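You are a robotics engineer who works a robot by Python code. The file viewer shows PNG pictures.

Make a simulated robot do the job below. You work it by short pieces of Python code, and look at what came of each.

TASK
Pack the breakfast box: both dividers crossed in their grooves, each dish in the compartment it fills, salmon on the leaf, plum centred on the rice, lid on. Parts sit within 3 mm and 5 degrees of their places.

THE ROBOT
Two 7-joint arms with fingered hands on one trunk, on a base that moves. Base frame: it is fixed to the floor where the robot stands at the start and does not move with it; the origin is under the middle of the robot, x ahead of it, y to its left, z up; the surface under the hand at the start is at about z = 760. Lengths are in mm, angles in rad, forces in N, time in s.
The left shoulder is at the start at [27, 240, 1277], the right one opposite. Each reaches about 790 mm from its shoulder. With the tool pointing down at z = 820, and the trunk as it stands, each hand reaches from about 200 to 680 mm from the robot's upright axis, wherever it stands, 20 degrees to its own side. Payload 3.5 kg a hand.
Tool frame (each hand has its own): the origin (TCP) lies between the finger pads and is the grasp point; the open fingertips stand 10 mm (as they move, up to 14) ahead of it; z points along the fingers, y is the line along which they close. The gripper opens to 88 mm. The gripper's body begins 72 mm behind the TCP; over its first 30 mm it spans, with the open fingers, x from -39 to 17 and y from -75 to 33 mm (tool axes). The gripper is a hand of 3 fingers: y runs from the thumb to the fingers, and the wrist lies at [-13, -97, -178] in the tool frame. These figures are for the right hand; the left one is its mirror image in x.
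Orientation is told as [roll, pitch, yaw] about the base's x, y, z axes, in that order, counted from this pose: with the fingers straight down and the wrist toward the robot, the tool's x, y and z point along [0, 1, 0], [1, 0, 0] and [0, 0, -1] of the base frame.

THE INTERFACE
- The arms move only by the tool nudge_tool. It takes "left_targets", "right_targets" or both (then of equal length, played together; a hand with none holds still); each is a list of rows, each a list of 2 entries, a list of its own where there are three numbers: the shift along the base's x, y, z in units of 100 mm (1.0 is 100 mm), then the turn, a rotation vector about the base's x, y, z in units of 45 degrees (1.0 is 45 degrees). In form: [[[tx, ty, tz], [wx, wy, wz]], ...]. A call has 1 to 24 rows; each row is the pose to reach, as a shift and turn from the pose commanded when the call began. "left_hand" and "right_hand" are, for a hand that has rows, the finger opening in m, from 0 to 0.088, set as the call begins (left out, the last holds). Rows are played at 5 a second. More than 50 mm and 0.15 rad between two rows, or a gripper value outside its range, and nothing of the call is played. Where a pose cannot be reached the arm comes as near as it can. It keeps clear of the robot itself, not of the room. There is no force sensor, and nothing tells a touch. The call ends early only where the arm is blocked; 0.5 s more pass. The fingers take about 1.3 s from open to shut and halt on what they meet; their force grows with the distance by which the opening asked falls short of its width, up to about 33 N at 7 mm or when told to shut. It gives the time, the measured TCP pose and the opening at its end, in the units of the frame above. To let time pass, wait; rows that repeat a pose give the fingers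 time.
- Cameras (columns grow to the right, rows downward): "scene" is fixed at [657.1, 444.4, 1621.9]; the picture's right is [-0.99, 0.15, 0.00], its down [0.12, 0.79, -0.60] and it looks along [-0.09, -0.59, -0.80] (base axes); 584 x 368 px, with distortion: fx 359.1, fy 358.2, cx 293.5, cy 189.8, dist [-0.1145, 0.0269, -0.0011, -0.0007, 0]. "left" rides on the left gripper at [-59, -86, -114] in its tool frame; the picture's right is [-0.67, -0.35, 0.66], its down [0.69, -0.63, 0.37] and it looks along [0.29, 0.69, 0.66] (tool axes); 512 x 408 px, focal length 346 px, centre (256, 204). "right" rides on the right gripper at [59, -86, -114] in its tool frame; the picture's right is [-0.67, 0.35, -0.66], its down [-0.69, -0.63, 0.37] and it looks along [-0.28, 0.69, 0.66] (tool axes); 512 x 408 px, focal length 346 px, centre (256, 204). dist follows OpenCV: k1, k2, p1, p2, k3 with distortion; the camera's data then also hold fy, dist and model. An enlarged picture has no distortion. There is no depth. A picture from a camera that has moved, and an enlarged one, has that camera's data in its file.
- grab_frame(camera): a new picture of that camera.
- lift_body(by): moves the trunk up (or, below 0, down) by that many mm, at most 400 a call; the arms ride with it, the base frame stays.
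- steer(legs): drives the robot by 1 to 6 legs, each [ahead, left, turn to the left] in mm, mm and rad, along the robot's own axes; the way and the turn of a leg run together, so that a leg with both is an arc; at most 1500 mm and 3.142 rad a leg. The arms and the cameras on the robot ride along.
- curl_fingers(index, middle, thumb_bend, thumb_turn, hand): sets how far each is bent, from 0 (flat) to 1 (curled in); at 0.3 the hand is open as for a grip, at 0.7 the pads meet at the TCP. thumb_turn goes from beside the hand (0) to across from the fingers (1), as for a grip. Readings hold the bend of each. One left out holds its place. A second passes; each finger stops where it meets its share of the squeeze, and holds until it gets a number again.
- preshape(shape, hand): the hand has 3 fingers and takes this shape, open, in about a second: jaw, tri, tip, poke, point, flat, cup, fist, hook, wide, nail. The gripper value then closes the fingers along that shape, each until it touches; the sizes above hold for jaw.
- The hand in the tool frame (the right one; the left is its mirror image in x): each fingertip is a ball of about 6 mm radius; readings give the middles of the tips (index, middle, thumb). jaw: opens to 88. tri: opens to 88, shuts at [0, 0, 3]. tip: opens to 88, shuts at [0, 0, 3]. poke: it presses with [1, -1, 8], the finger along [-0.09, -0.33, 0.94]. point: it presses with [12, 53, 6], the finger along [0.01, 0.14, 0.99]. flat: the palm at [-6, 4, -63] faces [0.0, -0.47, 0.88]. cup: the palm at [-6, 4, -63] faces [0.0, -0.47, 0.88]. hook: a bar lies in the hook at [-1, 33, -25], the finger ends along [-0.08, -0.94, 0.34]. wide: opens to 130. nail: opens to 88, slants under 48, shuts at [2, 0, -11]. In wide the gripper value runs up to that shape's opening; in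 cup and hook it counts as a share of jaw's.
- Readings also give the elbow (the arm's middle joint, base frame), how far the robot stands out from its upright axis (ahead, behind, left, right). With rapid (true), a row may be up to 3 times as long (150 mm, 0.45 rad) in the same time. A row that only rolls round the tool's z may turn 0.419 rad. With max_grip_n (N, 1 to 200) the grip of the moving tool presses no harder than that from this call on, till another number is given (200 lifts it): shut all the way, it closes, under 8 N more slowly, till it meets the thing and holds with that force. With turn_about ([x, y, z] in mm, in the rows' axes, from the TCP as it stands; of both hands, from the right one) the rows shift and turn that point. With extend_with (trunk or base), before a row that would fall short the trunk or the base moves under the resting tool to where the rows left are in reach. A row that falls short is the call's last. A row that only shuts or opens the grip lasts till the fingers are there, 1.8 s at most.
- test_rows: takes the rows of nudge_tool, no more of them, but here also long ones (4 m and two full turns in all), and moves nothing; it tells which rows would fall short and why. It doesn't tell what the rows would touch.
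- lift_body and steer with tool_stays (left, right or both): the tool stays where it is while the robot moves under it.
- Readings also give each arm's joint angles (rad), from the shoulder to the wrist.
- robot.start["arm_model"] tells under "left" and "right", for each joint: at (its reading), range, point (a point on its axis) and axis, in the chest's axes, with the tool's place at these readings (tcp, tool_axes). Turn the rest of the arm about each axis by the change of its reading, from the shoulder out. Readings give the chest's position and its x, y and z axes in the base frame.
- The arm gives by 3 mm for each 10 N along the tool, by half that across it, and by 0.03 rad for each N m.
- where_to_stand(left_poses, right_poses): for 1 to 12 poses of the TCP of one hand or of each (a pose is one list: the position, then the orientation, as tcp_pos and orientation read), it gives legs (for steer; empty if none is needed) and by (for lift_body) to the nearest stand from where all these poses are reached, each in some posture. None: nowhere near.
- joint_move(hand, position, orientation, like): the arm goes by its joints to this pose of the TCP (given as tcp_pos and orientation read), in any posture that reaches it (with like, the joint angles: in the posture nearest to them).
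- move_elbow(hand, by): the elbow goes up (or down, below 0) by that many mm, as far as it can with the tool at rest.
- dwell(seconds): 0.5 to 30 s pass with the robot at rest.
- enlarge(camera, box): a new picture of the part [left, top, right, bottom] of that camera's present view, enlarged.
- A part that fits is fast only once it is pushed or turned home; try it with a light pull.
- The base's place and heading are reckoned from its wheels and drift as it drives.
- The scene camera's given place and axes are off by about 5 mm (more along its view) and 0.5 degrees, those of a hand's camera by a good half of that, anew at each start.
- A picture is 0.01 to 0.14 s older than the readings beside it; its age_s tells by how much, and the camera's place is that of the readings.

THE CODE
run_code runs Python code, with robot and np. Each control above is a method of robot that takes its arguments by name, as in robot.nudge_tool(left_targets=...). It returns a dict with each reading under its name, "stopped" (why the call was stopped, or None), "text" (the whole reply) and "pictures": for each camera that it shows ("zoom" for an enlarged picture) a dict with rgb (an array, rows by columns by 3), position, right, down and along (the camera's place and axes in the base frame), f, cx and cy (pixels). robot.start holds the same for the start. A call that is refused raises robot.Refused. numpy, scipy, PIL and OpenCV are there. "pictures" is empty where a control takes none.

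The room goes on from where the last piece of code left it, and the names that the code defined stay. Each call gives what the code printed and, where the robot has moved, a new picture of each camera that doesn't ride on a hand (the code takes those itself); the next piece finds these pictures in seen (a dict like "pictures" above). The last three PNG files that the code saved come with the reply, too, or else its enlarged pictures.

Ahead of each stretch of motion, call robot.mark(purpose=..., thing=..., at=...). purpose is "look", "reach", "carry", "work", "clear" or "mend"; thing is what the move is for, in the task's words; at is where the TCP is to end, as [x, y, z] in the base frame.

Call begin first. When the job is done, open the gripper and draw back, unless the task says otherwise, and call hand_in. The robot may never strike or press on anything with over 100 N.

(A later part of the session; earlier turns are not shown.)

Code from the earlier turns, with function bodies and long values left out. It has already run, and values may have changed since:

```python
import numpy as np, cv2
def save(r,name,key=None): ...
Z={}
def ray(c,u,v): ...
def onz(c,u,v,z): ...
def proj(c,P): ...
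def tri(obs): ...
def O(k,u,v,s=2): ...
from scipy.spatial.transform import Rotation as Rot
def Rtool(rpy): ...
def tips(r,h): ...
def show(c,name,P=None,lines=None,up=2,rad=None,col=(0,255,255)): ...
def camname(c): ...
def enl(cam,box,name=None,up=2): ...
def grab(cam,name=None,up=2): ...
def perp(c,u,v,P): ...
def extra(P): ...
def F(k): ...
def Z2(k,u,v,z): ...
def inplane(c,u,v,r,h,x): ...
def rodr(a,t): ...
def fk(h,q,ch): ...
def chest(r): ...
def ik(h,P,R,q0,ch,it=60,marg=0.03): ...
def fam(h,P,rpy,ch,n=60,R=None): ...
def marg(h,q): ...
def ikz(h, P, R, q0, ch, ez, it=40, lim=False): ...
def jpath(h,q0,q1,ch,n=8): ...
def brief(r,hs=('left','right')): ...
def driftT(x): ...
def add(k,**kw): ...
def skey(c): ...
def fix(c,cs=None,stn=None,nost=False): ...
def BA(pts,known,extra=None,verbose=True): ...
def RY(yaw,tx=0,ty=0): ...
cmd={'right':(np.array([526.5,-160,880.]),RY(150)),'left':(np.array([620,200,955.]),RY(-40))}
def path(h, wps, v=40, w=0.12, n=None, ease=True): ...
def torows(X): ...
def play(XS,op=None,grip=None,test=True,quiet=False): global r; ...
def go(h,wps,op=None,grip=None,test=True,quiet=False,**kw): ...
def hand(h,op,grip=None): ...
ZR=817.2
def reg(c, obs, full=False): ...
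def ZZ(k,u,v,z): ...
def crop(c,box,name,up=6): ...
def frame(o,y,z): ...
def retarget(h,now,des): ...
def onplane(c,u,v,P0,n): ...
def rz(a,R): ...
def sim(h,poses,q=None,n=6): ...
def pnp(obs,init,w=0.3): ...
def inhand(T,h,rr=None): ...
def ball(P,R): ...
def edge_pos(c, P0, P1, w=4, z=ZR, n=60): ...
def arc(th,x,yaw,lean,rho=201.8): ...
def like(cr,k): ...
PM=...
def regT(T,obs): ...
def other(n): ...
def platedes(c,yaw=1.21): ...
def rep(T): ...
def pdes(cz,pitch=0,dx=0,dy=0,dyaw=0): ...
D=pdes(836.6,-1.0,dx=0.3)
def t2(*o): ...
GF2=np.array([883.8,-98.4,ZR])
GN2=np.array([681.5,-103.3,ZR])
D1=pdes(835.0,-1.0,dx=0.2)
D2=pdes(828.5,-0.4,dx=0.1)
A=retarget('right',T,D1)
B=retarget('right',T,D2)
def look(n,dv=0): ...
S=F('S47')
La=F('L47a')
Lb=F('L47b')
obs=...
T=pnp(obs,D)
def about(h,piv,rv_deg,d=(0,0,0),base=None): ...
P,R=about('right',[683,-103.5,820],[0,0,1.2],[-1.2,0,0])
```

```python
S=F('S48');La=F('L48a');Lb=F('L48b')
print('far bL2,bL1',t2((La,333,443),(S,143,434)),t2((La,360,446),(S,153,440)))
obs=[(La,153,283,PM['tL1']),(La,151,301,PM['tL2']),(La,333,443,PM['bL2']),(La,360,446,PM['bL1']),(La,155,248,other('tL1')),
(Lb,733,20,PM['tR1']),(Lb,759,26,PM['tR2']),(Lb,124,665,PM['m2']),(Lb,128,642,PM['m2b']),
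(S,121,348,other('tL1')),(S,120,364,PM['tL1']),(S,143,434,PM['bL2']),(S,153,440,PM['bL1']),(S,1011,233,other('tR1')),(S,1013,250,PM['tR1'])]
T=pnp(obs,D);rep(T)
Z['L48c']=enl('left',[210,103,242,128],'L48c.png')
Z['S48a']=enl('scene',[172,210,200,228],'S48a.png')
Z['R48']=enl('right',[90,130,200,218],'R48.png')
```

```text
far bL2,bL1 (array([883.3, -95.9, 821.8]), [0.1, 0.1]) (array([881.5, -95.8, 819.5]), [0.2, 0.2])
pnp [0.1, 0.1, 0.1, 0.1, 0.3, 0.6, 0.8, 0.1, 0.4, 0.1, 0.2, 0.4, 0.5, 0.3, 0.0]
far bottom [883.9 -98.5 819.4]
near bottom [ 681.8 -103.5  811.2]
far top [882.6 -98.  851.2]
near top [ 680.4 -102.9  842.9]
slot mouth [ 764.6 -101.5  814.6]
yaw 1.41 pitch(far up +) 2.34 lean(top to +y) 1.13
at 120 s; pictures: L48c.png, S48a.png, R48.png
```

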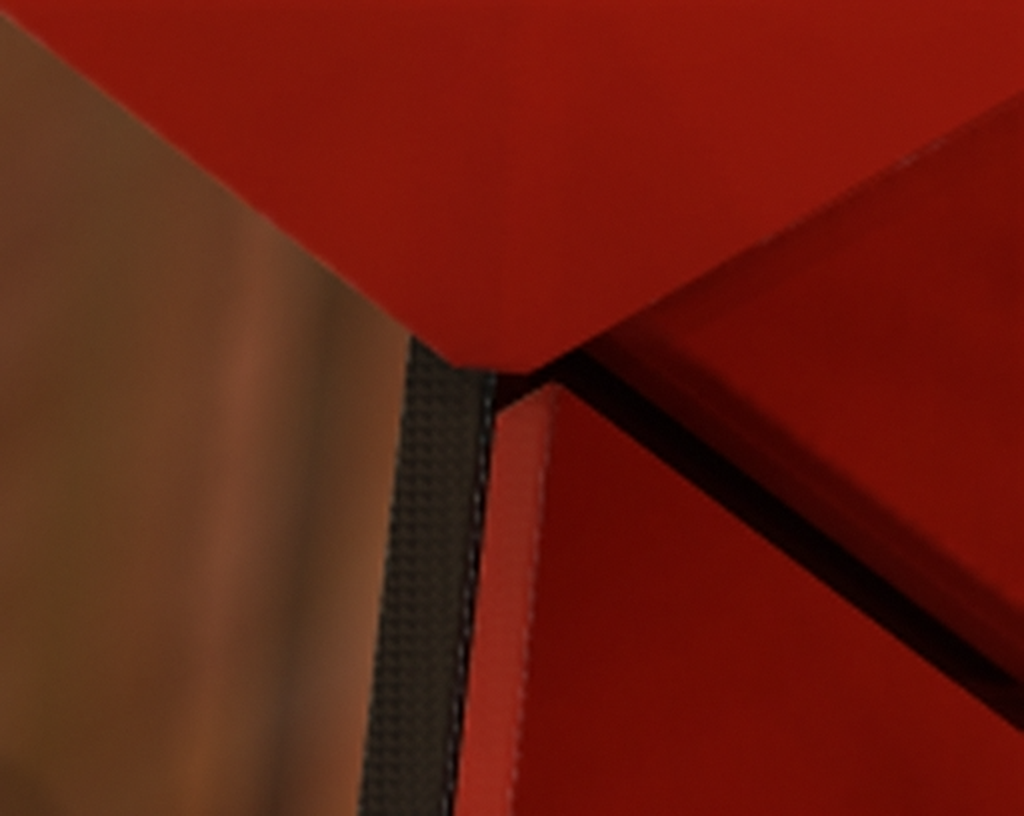

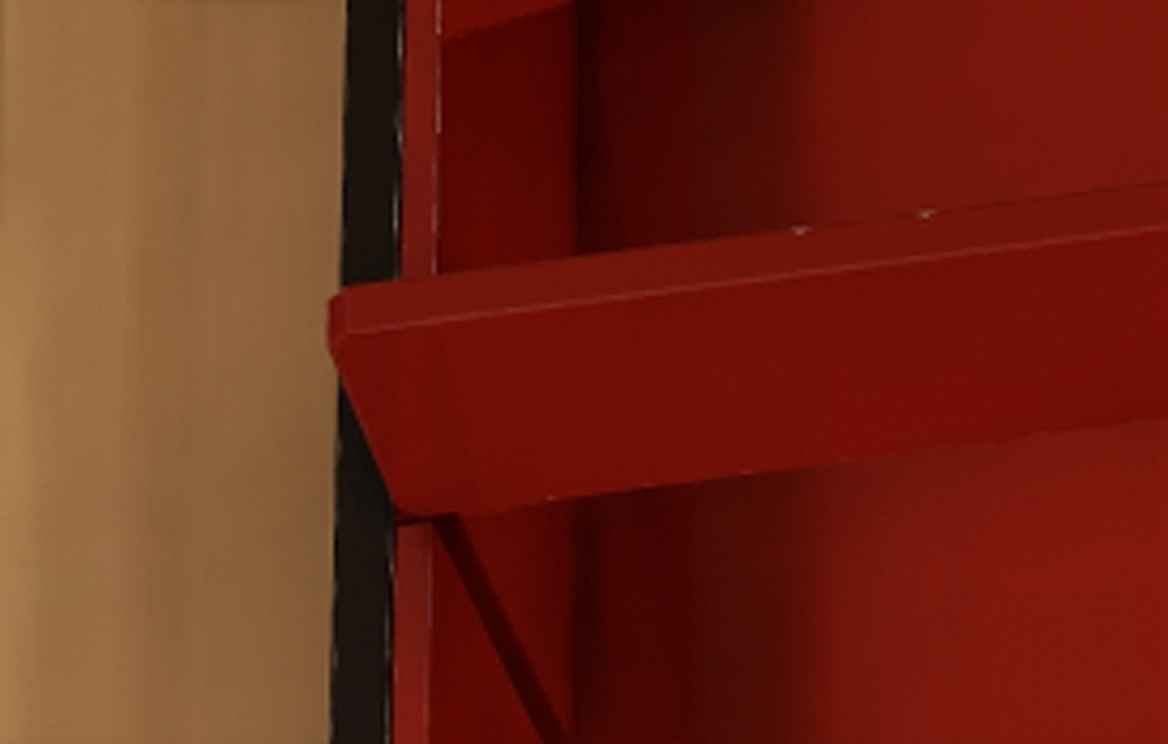

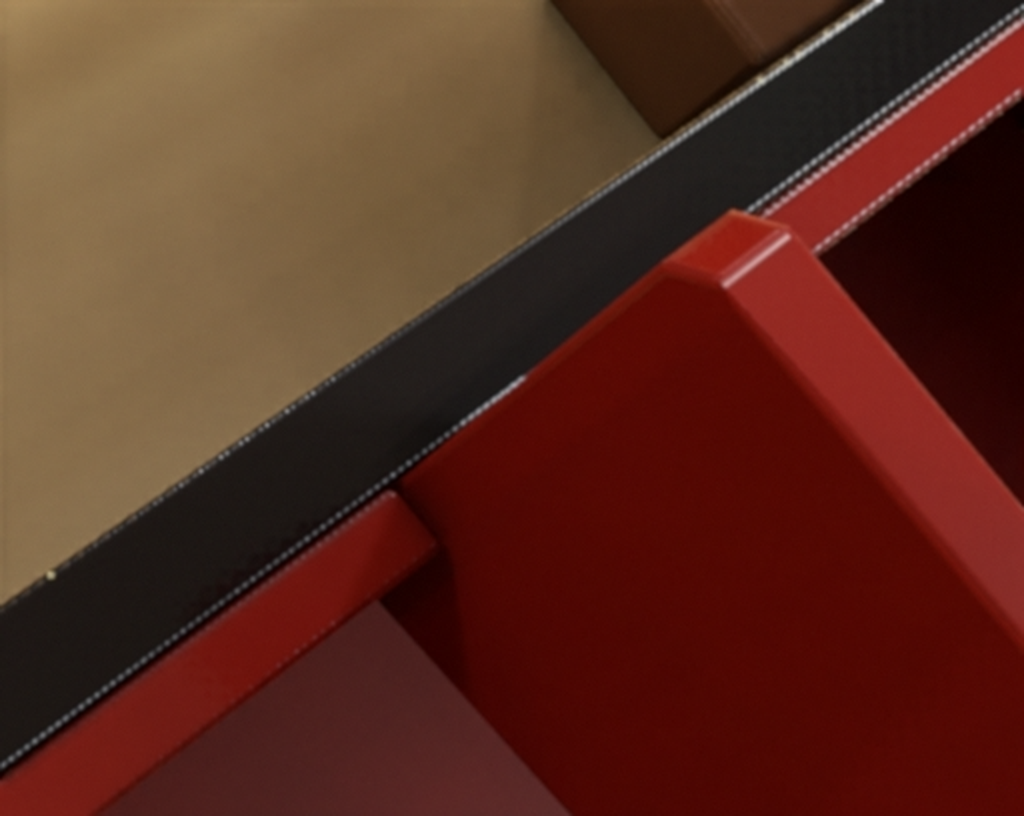

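```python
P,R=about('right',[682,-103.5,813],[-0.02,1.2,0],[-0.1,0.1,0])
robot.mark(purpose='carry',thing='short divider',at=[float(x) for x in P])
go('right',[(P,R,0.6)],w=0.5)
look(49)
```

```text
t 120.8 stopped None ["right joints allow a turn about the tool's z of: [2.443, -1.396]"]
right [737.8, -102.2, 835.4] [-3.8 -0.1 98.1] open 0.0 q [1.438, 0.71, -0.902, 1.358, 2.166, -1.494, -0.478] elbow [541.5, -394.7, 981.2] tips [[4.8, 5.6, 3.7], [-11.2, 4.0, 2.8], [0.7, -7.2, 3.1]]
chest [207.4, -58.6, 1046.2] [0.9614, 0.0003, -0.2752] [149.2, -59.4, -0.001]
right cmd [ 736.9 -102.6  834.2] err [0.9 0.4 1.2] [-0.09  0.24  0.23]
at 121 s; pictures: scene, S49.png, L49a.png, L49b.png
```

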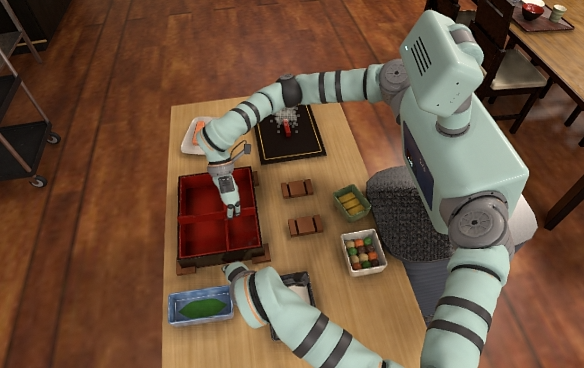

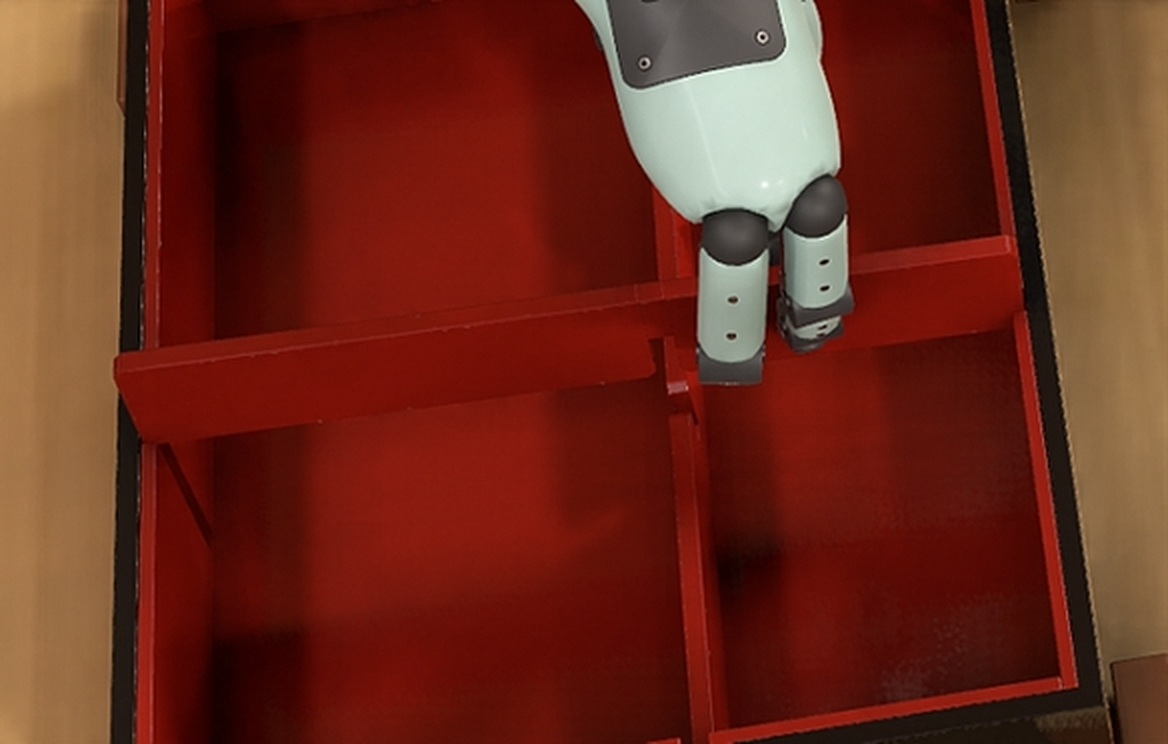

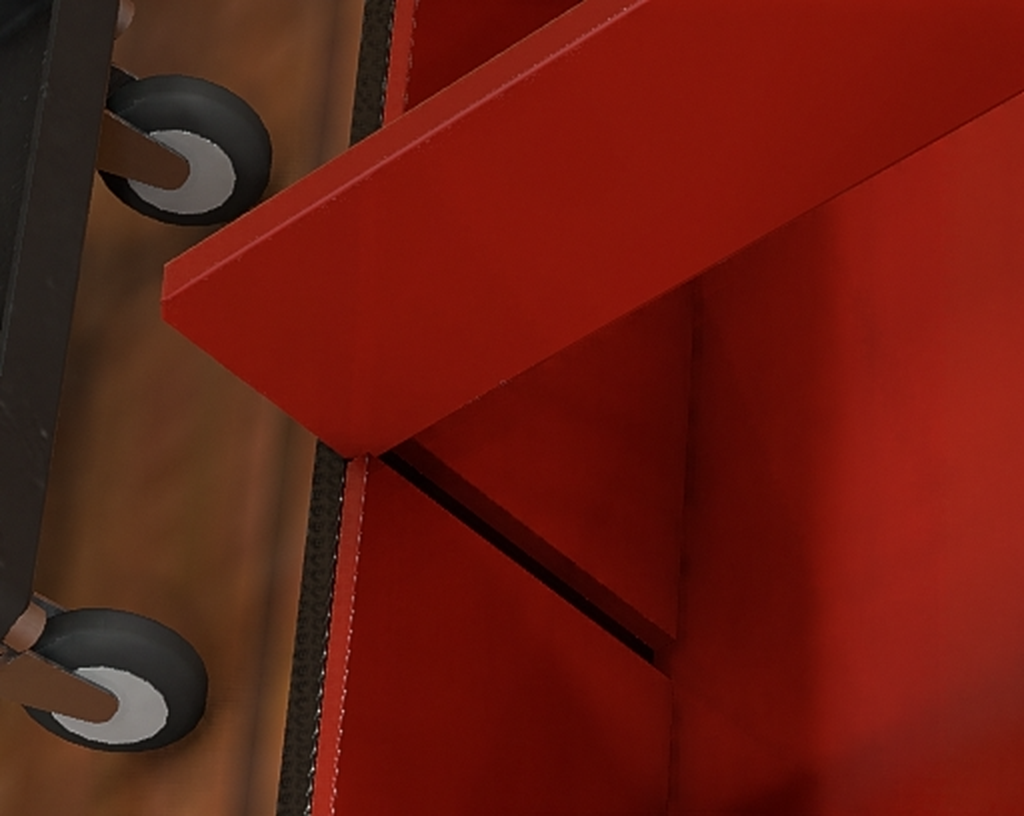

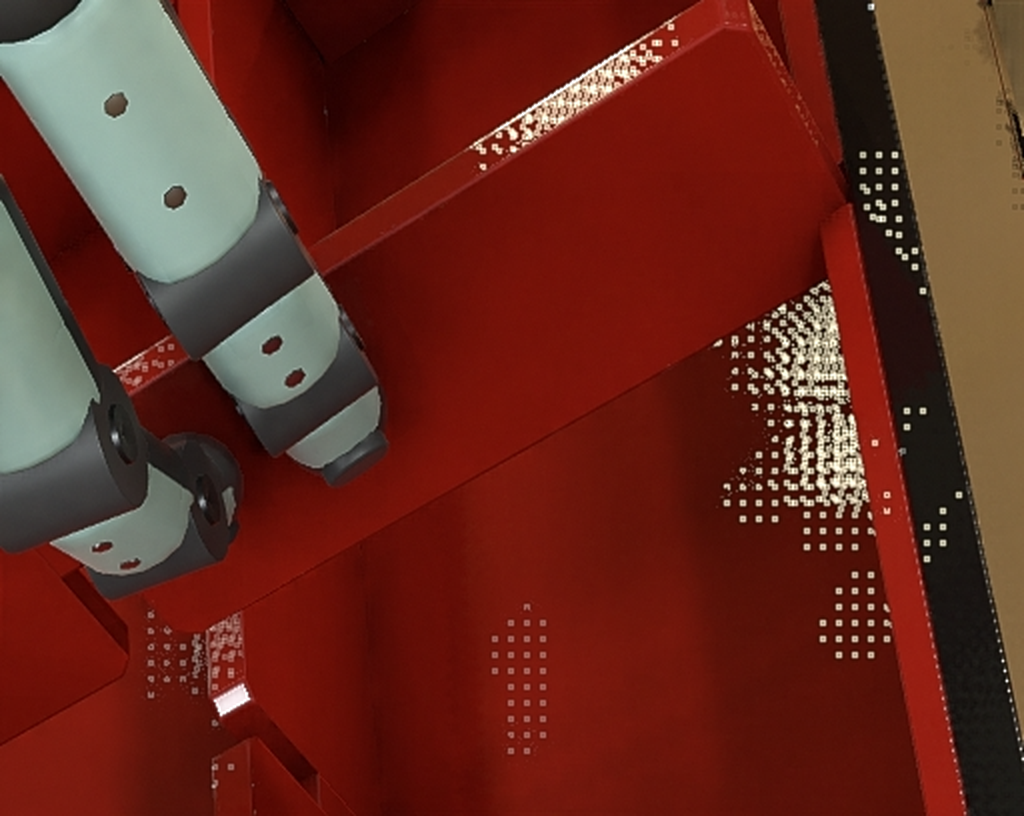

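```python
S=F('S49');La=F('L49a');Lb=F('L49b')
obs=[(La,164,301,PM['tL1']),(La,163,319,PM['tL2']),(La,344,458,PM['bL2']),(La,166,266,other('tL1')),
(Lb,724,27,PM['tR1']),(Lb,750,32,PM['tR2']),(Lb,124,673,PM['m2']),(Lb,128,651,PM['m2b']),
(S,120,353,other('tL1')),(S,119,369,PM['tL1']),(S,144,441,PM['bL2']),(S,1007,236,other('tR1')),(S,1009,252,PM['tR1'])]
T=pnp(obs,D);rep(T)
Z['L49c']=enl('left',[210,103,242,128],'L49c.png')
Z['R49']=enl('right',[90,130,200,218],'R49.png')
```

```text
pnp [0.2, 0.0, 0.1, 0.2, 0.3, 0.4, 0.2, 0.5, 0.1, 0.1, 0.8, 0.0, 0.1]
far bottom [884.5 -99.  817. ]
near bottom [ 682.3 -103.3  811.1]
far top [883.6 -98.2 848.8]
near top [ 681.3 -102.5  842.9]
slot mouth [ 765.1 -101.5  813.5]
yaw 1.22 pitch(far up +) 1.65 lean(top to +y) 1.34
at 121 s; pictures: L49c.png, R49.png
```

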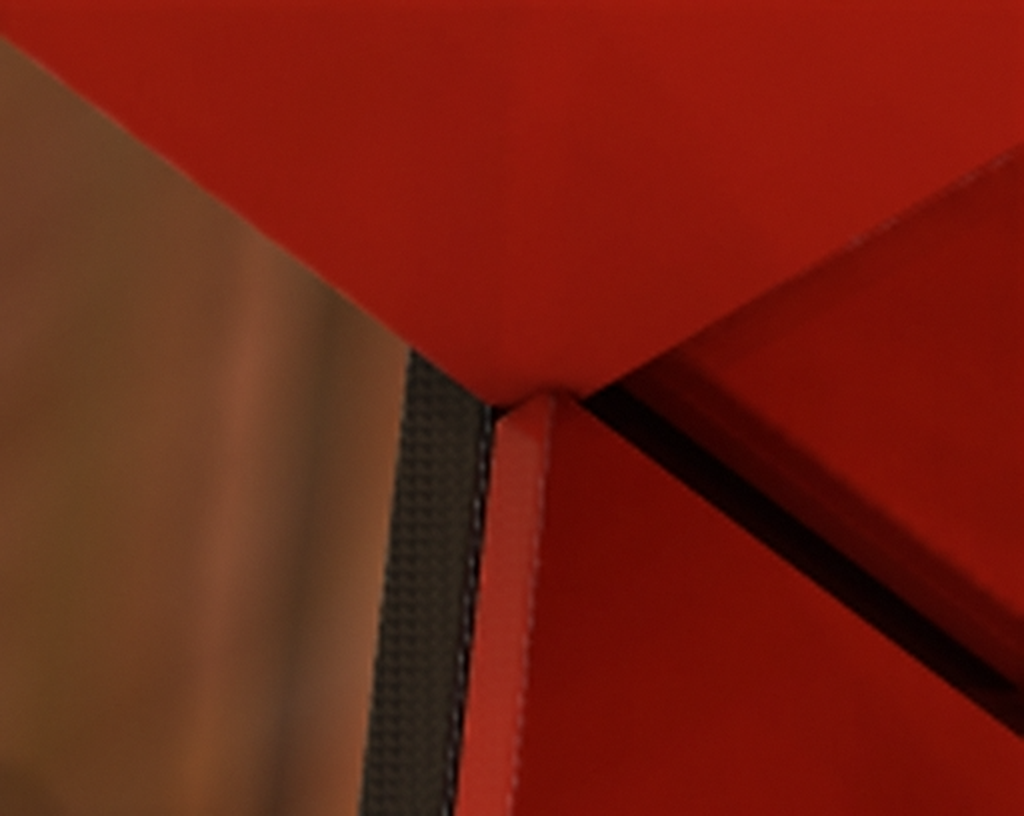

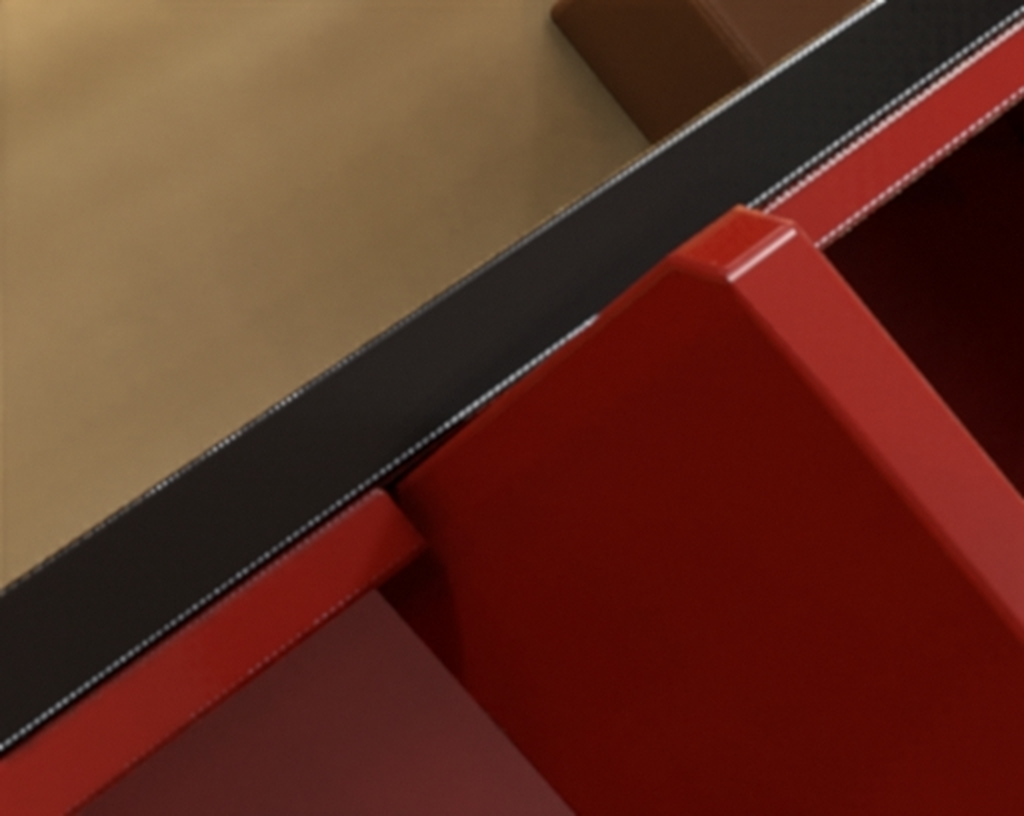

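```python
P,R=about('right',[682,-103.5,813],[0.3,1.9,0],[-0.7,-0.1,0])
go('right',[(P,R,0.8)],w=0.7)
look(50)
```

```text
t 121.6 stopped None ["right joints allow a turn about the tool's z of: [3.142, -1.222]"]
right [738.0, -102.1, 832.4] [-2.3 -0.4 98.1] open 0.0 q [1.44, 0.702, -0.904, 1.33, 2.192, -1.511, -0.482] elbow [543.3, -391.6, 978.2] tips [[4.8, 5.6, 3.7], [-11.2, 4.0, 2.8], [0.7, -7.2, 3.1]]
chest [207.6, -58.5, 1046.1] [0.9613, 0.0003, -0.2754] [149.2, -59.4, -0.001]
right cmd [ 736.8 -102.8  832.3] err [1.2 0.7 0.1] [-0.31 -0.15  0.24]
at 122 s; pictures: scene, S50.png, L50a.png, L50b.png
```

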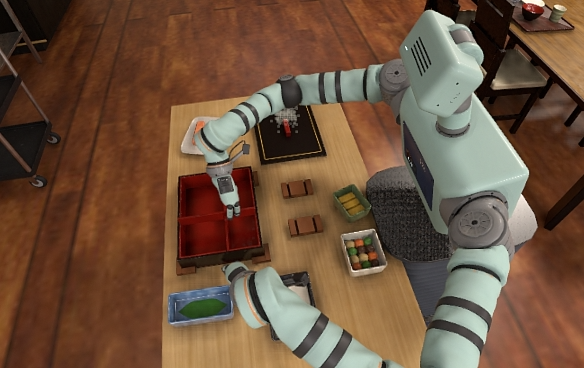

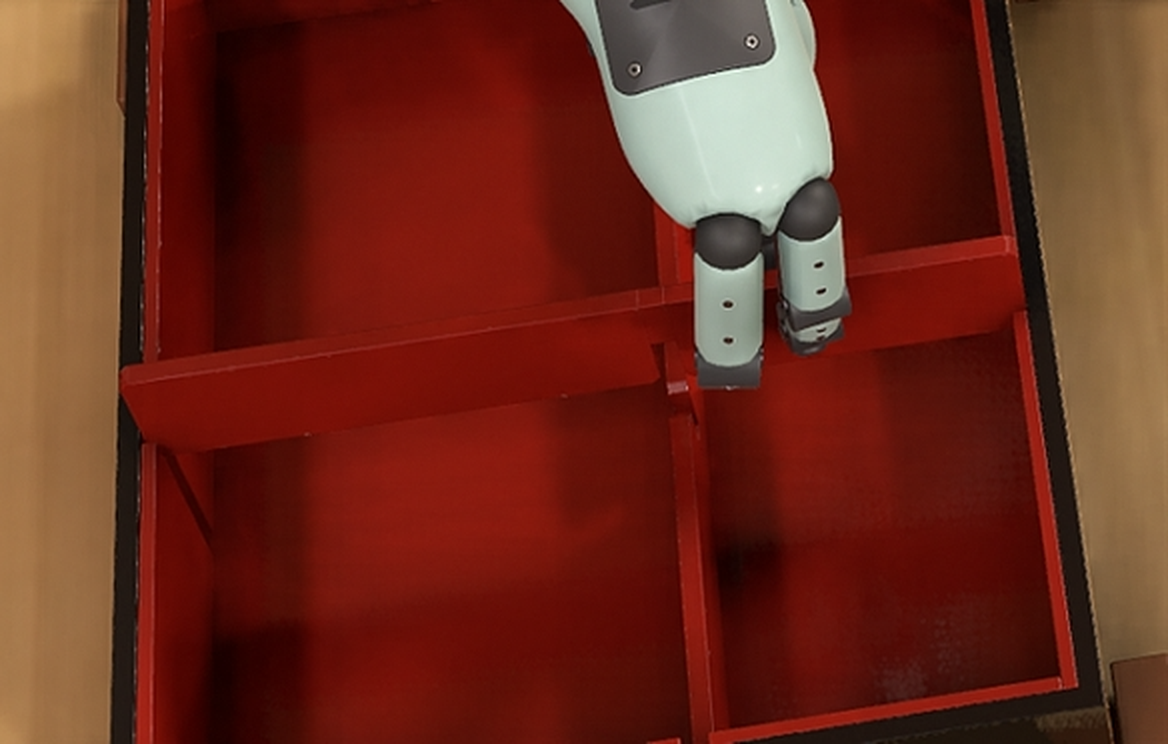

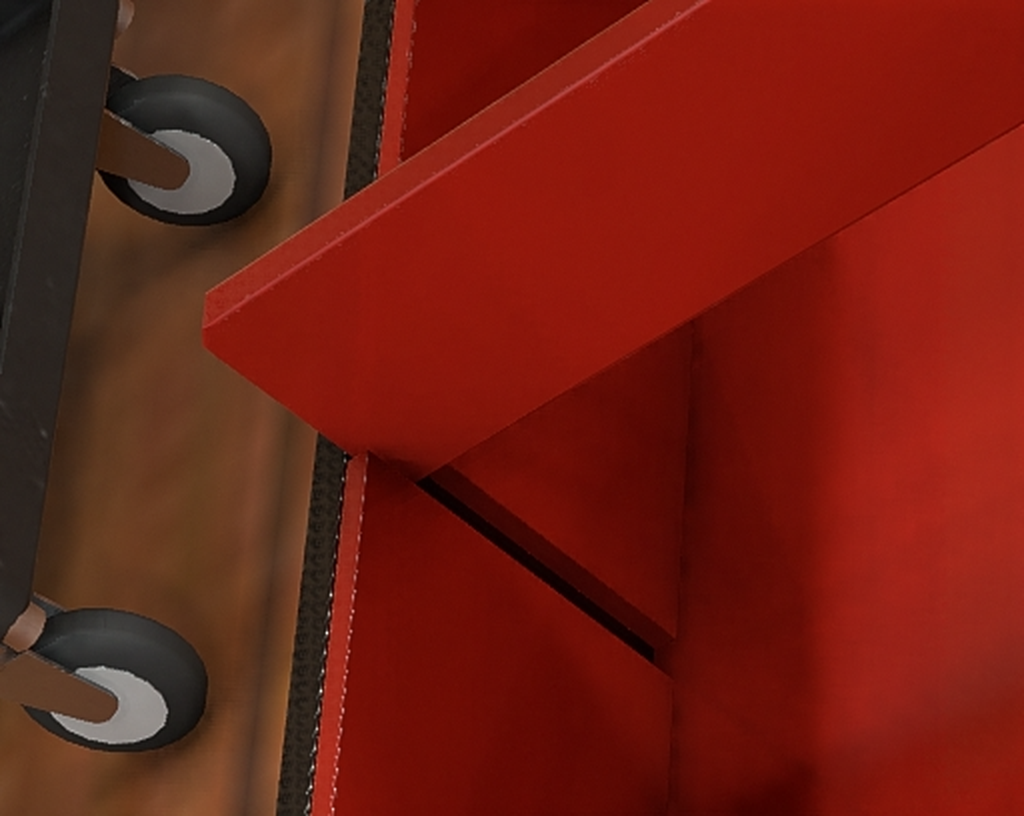

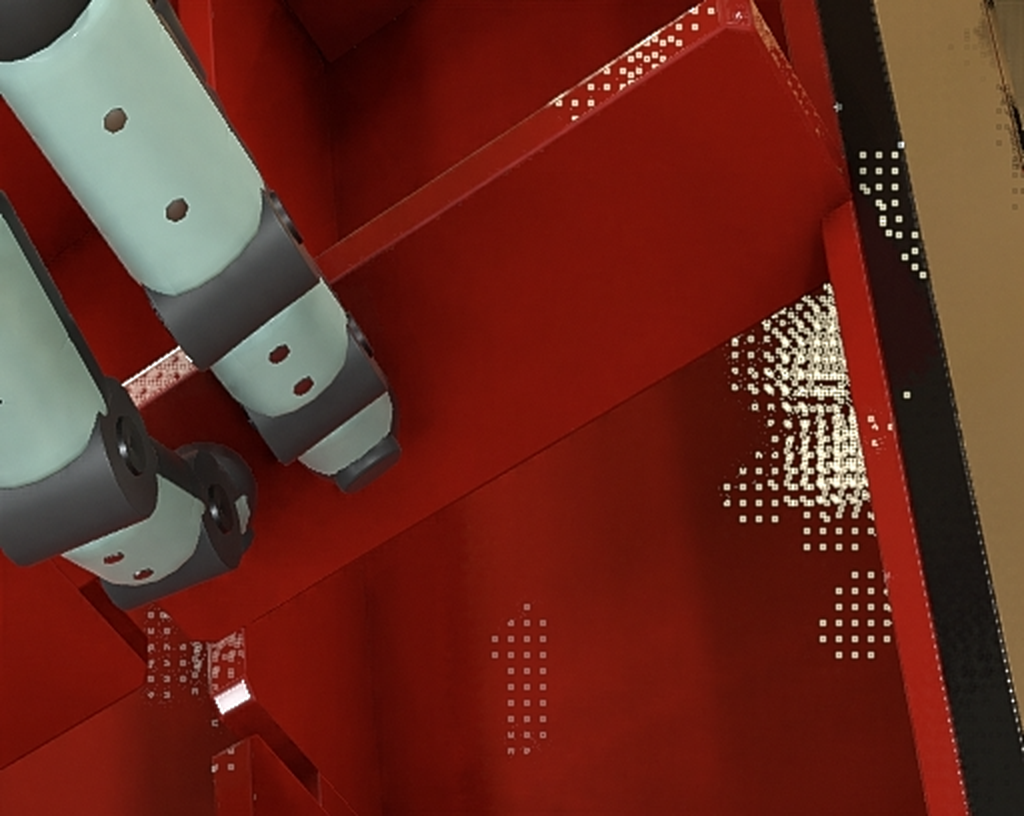

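```python
S=F('S50');La=F('L50a');Lb=F('L50b')
obs=[(La,204,329,PM['tL1']),(La,203,346,PM['tL2']),(La,206,294,other('tL1')),
(Lb,725,28,PM['tR1']),(Lb,751,32,PM['tR2']),(Lb,146,686,PM['m2']),
(S,127,367,other('tL1')),(S,126,383,PM['tL1']),(S,1007,236,other('tR1')),(S,1009,252,PM['tR1'])]
T=pnp(obs,D);rep(T)
print(t2((La,204,329),(S,126,383)),t2((Lb,725,28),(S,1009,252)))
```

```text
pnp [0.1, 0.2, 0.3, 0.3, 0.5, 0.1, 0.3, 0.1, 0.1, 0.1]
far bottom [883.9 -98.9 811. ]
near bottom [ 681.5 -103.3  810.5]
far top [883.8 -98.5 842.8]
near top [ 681.4 -102.9  842.3]
slot mouth [ 764.4 -101.5  810.7]
yaw 1.26 pitch(far up +) 0.15 lean(top to +y) 0.67
(array([881.6, -96.3, 842.7]), [0.0, 0.0]) (array([ 683.5, -100.9,  842. ]), [0.2, 0.2])
at 122 s; pictures: none, as the robot has not moved
```

```python
P,R=about('right',[738,-102,832],[0.2,0.2,0],[-0.2,0.3,-15])
robot.mark(purpose='carry',thing='short divider',at=[float(P[0]),float(P[1]),788.0])
go('right',[(P,R,3)],w=0.7)
def look(n,dv=0):
    Z['S%d'%n]=enl('scene',[168,186,268,250],'S%d.png'%n)
    Z['L%da'%n]=enl('left',[205,75,295,147],'L%da.png'%n)
    Z['L%db'%n]=enl('left',[300,0,410,88],'L%db.png'%n)
look(51)
```

```text
t 123.1 stopped None ["right joints allow a turn about the tool's z of: [3.142, -1.047]"]
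right [737.4, -101.6, 816.7] [-2.  -0.9 97.8] open 0.0 q [1.414, 0.688, -0.904, 1.316, 2.175, -1.492, -0.506] elbow [542.4, -392.0, 970.9] tips [[6.6, 5.2, 2.8], [-8.0, 3.3, 3.2], [0.2, -8.1, 3.7]]
chest [207.5, -58.6, 1046.1] [0.9613, 0.0003, -0.2754] [149.2, -59.4, -0.001]
right cmd [ 736.6 -102.5  817.3] err [ 0.8  0.9 -0.6] [-0.04  0.01 -0.1 ]
at 123 s; pictures: scene, S51.png, L51a.png, L51b.png
```

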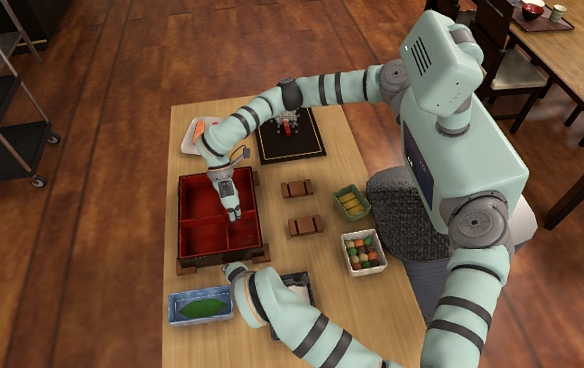

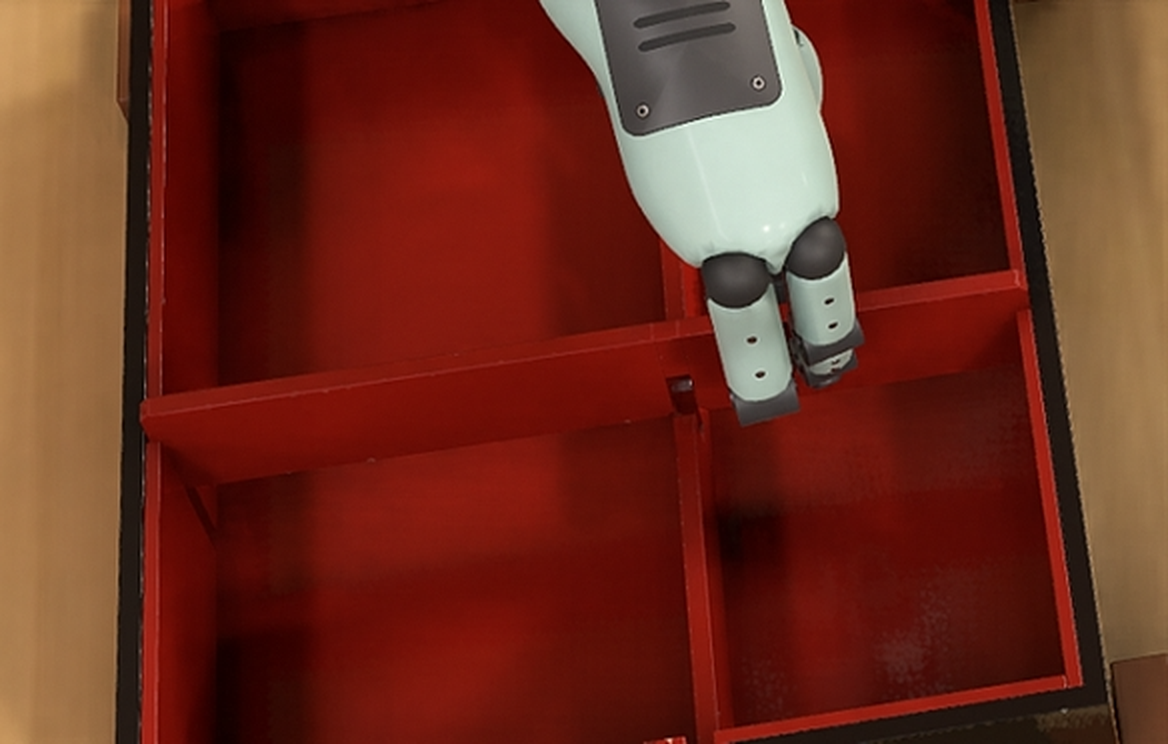

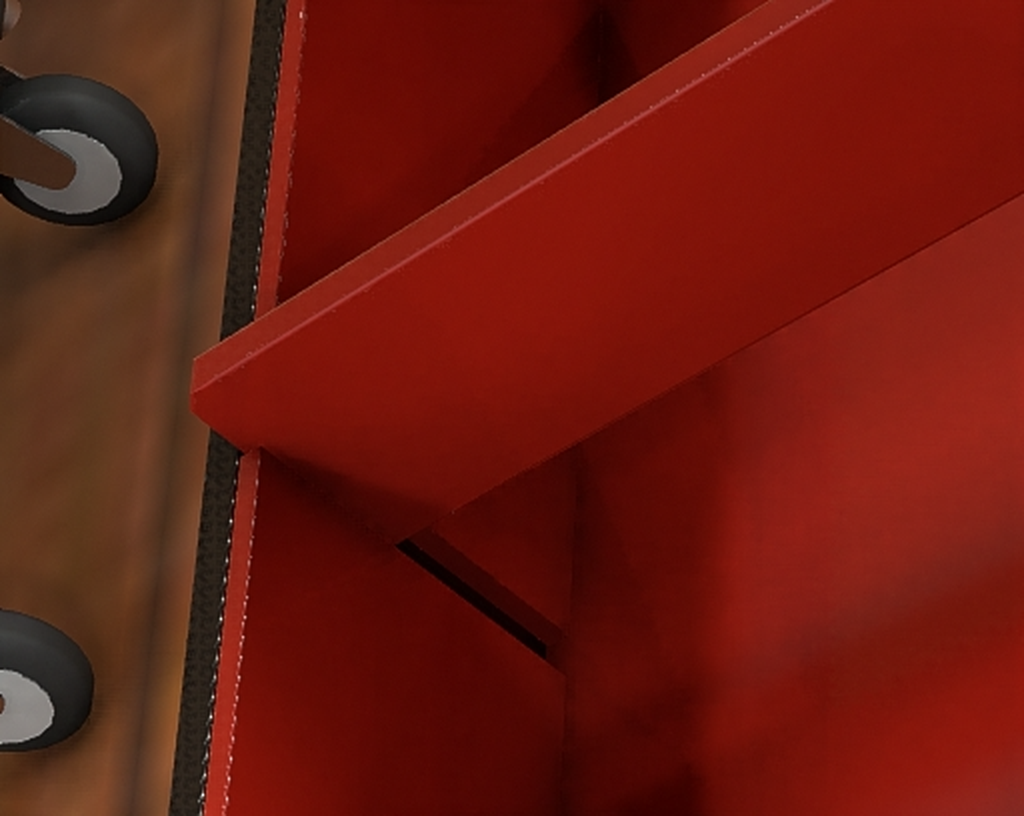

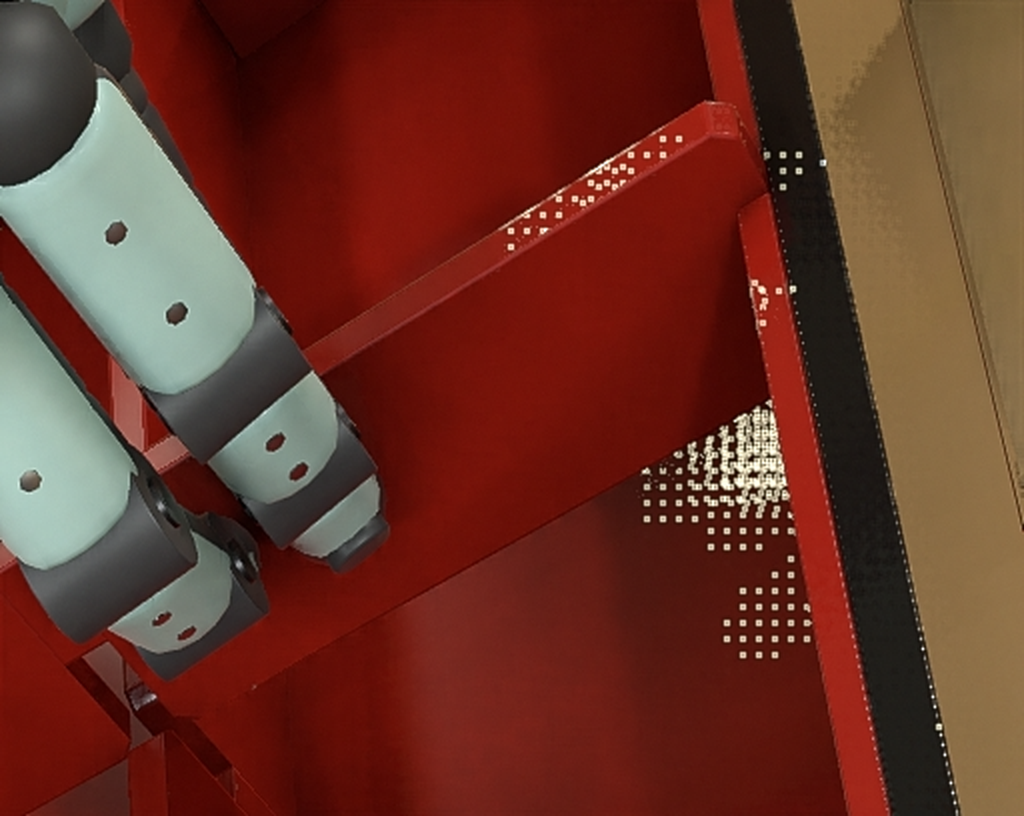

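```python
S=F('S51');La=F('L51a');Lb=F('L51b')
print(t2((La,193,395),(S,146,417)),t2((Lb,712,133),(S,1018,286)))
print(t2((La,195,360),(S,147,401)),t2((Lb,706,101),(S,1016,270)))
print('groove',t2((La,260,448),(S,161,442)),t2((Lb,739,213),(S,1018,311)))
```

```text
(array([880.8, -96.4, 828.4]), [0.3, 0.3]) (array([ 682.6, -101.8,  826.6]), [0.0, 0.0])
(array([ 880.4, -100.5,  829. ]), [0.4, 0.4]) (array([ 682.6, -106.1,  827. ]), [0.1, 0.1])
groove (array([879.9, -95.4, 818.8]), [0.1, 0.1]) (array([ 683.6, -100.6,  817.9]), [0.1, 0.1])
at 123 s; pictures: none, as the robot has not moved
```

```python
P,R=about('right',[738,-102,817],[0,0.3,0],[0,0,-15])
go('right',[(P,R,3)],w=0.7)
def look(n,dv=0):
    Z['S%d'%n]=enl('scene',[168,186,268,250],'S%d.png'%n)
    Z['L%da'%n]=enl('left',[205,75,295,147],'L%da.png'%n)
    Z['L%db'%n]=enl('left',[300,10,410,98],'L%db.png'%n)
look(52)
```

```text
t 124.6 stopped None ["right joints allow a turn about the tool's z of: [2.443, -1.047]"]
right [736.8, -101.0, 804.6] [-1.9 -0.9 98. ] open 0.0 q [1.389, 0.672, -0.904, 1.3, 2.152, -1.477, -0.532] elbow [539.8, -391.3, 961.8] tips [[3.1, 5.6, 2.9], [-9.9, 3.8, 2.6], [0.2, -8.1, 3.7]]
chest [207.0, -58.9, 1046.2] [0.9615, 0.0003, -0.2749] [149.2, -59.4, -0.001]
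right cmd [ 736.6 -102.5  802.3] err [0.2 1.5 2.3] [-0.05 -0.24  0.13]
at 125 s; pictures: scene, S52.png, L52a.png, L52b.png
```

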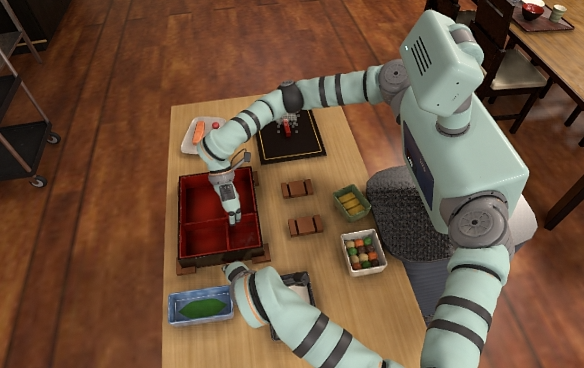

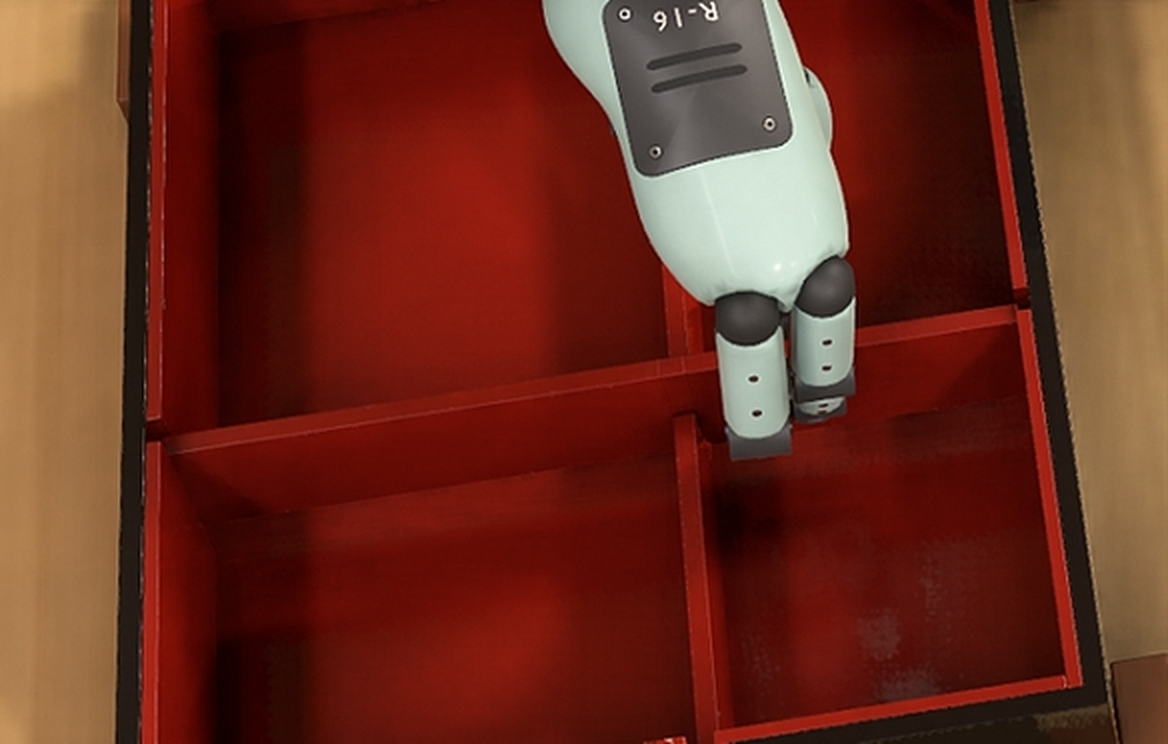

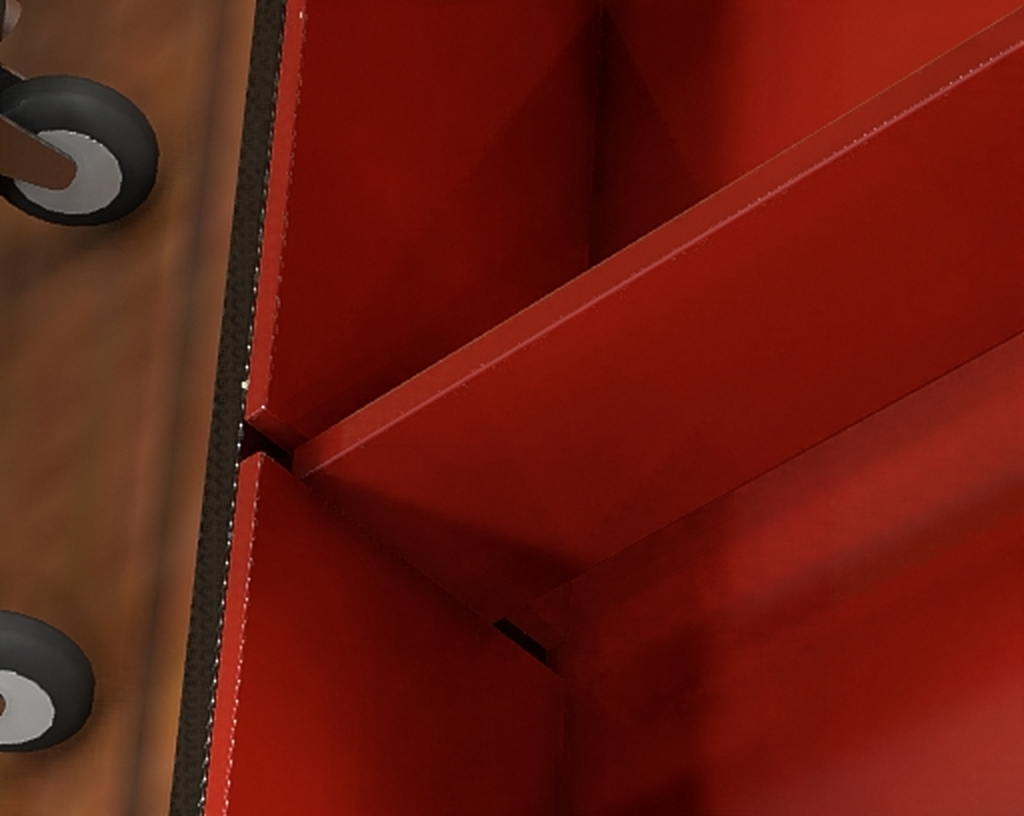

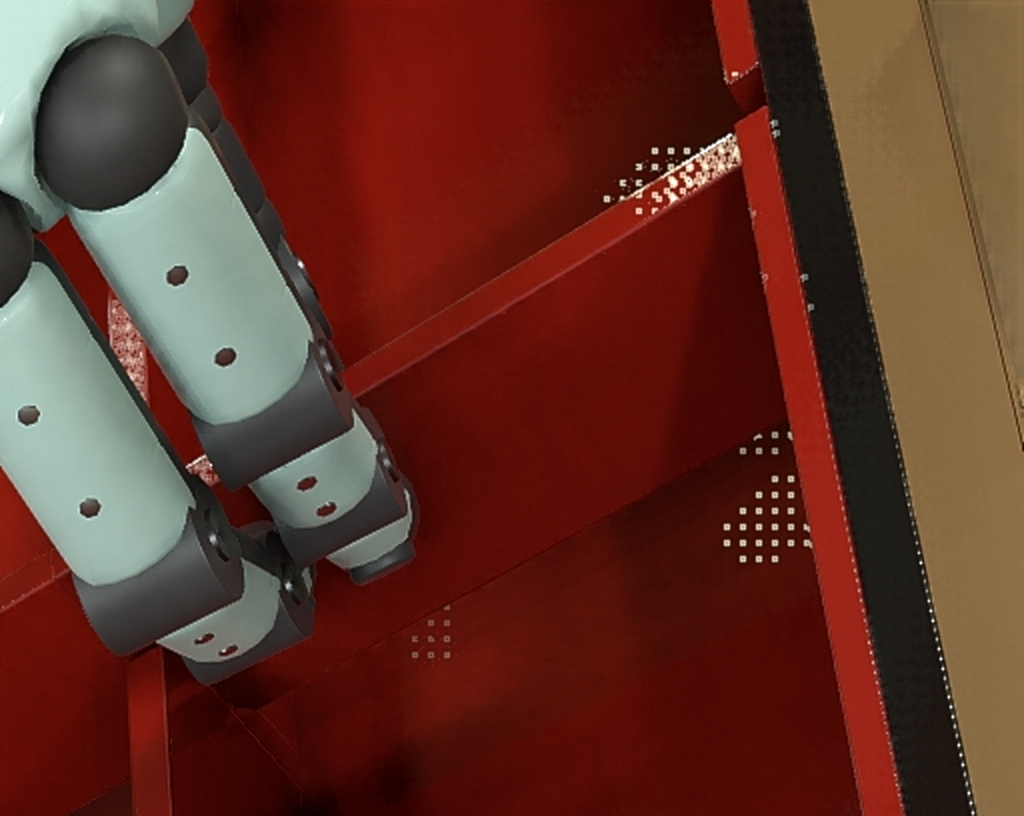

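```python
S=F('S52');La=F('L52a');Lb=F('L52b')
def ony(c,u,v,off=0):
    o,d=ray(c,u/2,v/2);p0=np.array([683,-101.7+off,0]);n=np.array([-np.sin(np.radians(1.5)),np.cos(np.radians(1.5)),0]);return (o+d*((p0-o)@n)/(d@n)).round(1)
print('L top +y edge',ony(La,305,475),ony(La,1020,40),ony(Lb,358,398),ony(Lb,742,164))
print('S top +y edge',ony(S,172,455),ony(S,660,374),ony(S,870,343),ony(S,1016,320))
```

```text
L top +y edge [879.4 -96.6 812.3] [781.6 -99.1 813. ] [ 728.7 -100.5  812.4] [ 685.5 -101.6  812.8]
S top +y edge [879.5 -96.6 810.9] [767.4 -99.5 813.2] [ 718.7 -100.8  812.6] [ 684.4 -101.7  812.8]
at 125 s; pictures: none, as the robot has not moved
```

```python
P,R=about('right',[738,-102,803],[0,0.0,0],[0.2,0.4,-14.5])
go('right',[(P,R,3)],w=0.7)
look(53)
```

```text
t 125.9 stopped None ["right joints allow a turn about the tool's z of: [2.443, -1.047]"]
right [737.6, -101.7, 791.6] [-1.8 -1.  97.9] open 0.0 q [1.372, 0.658, -0.904, 1.279, 2.14, -1.466, -0.557] elbow [536.0, -389.6, 957.2] tips [[2.5, 4.7, 1.6], [-9.9, 3.8, 2.6], [0.2, -8.1, 3.7]]
chest [206.1, -60.4, 1046.9] [0.9618, 0.0004, -0.2737] [149.3, -59.4, -0.001]
right cmd [ 736.8 -102.1  787.8] err [0.8 0.4 3.8] [ 0.05 -0.11  0.02]
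at 126 s; pictures: scene, S53.png, L53a.png, L53b.png
```

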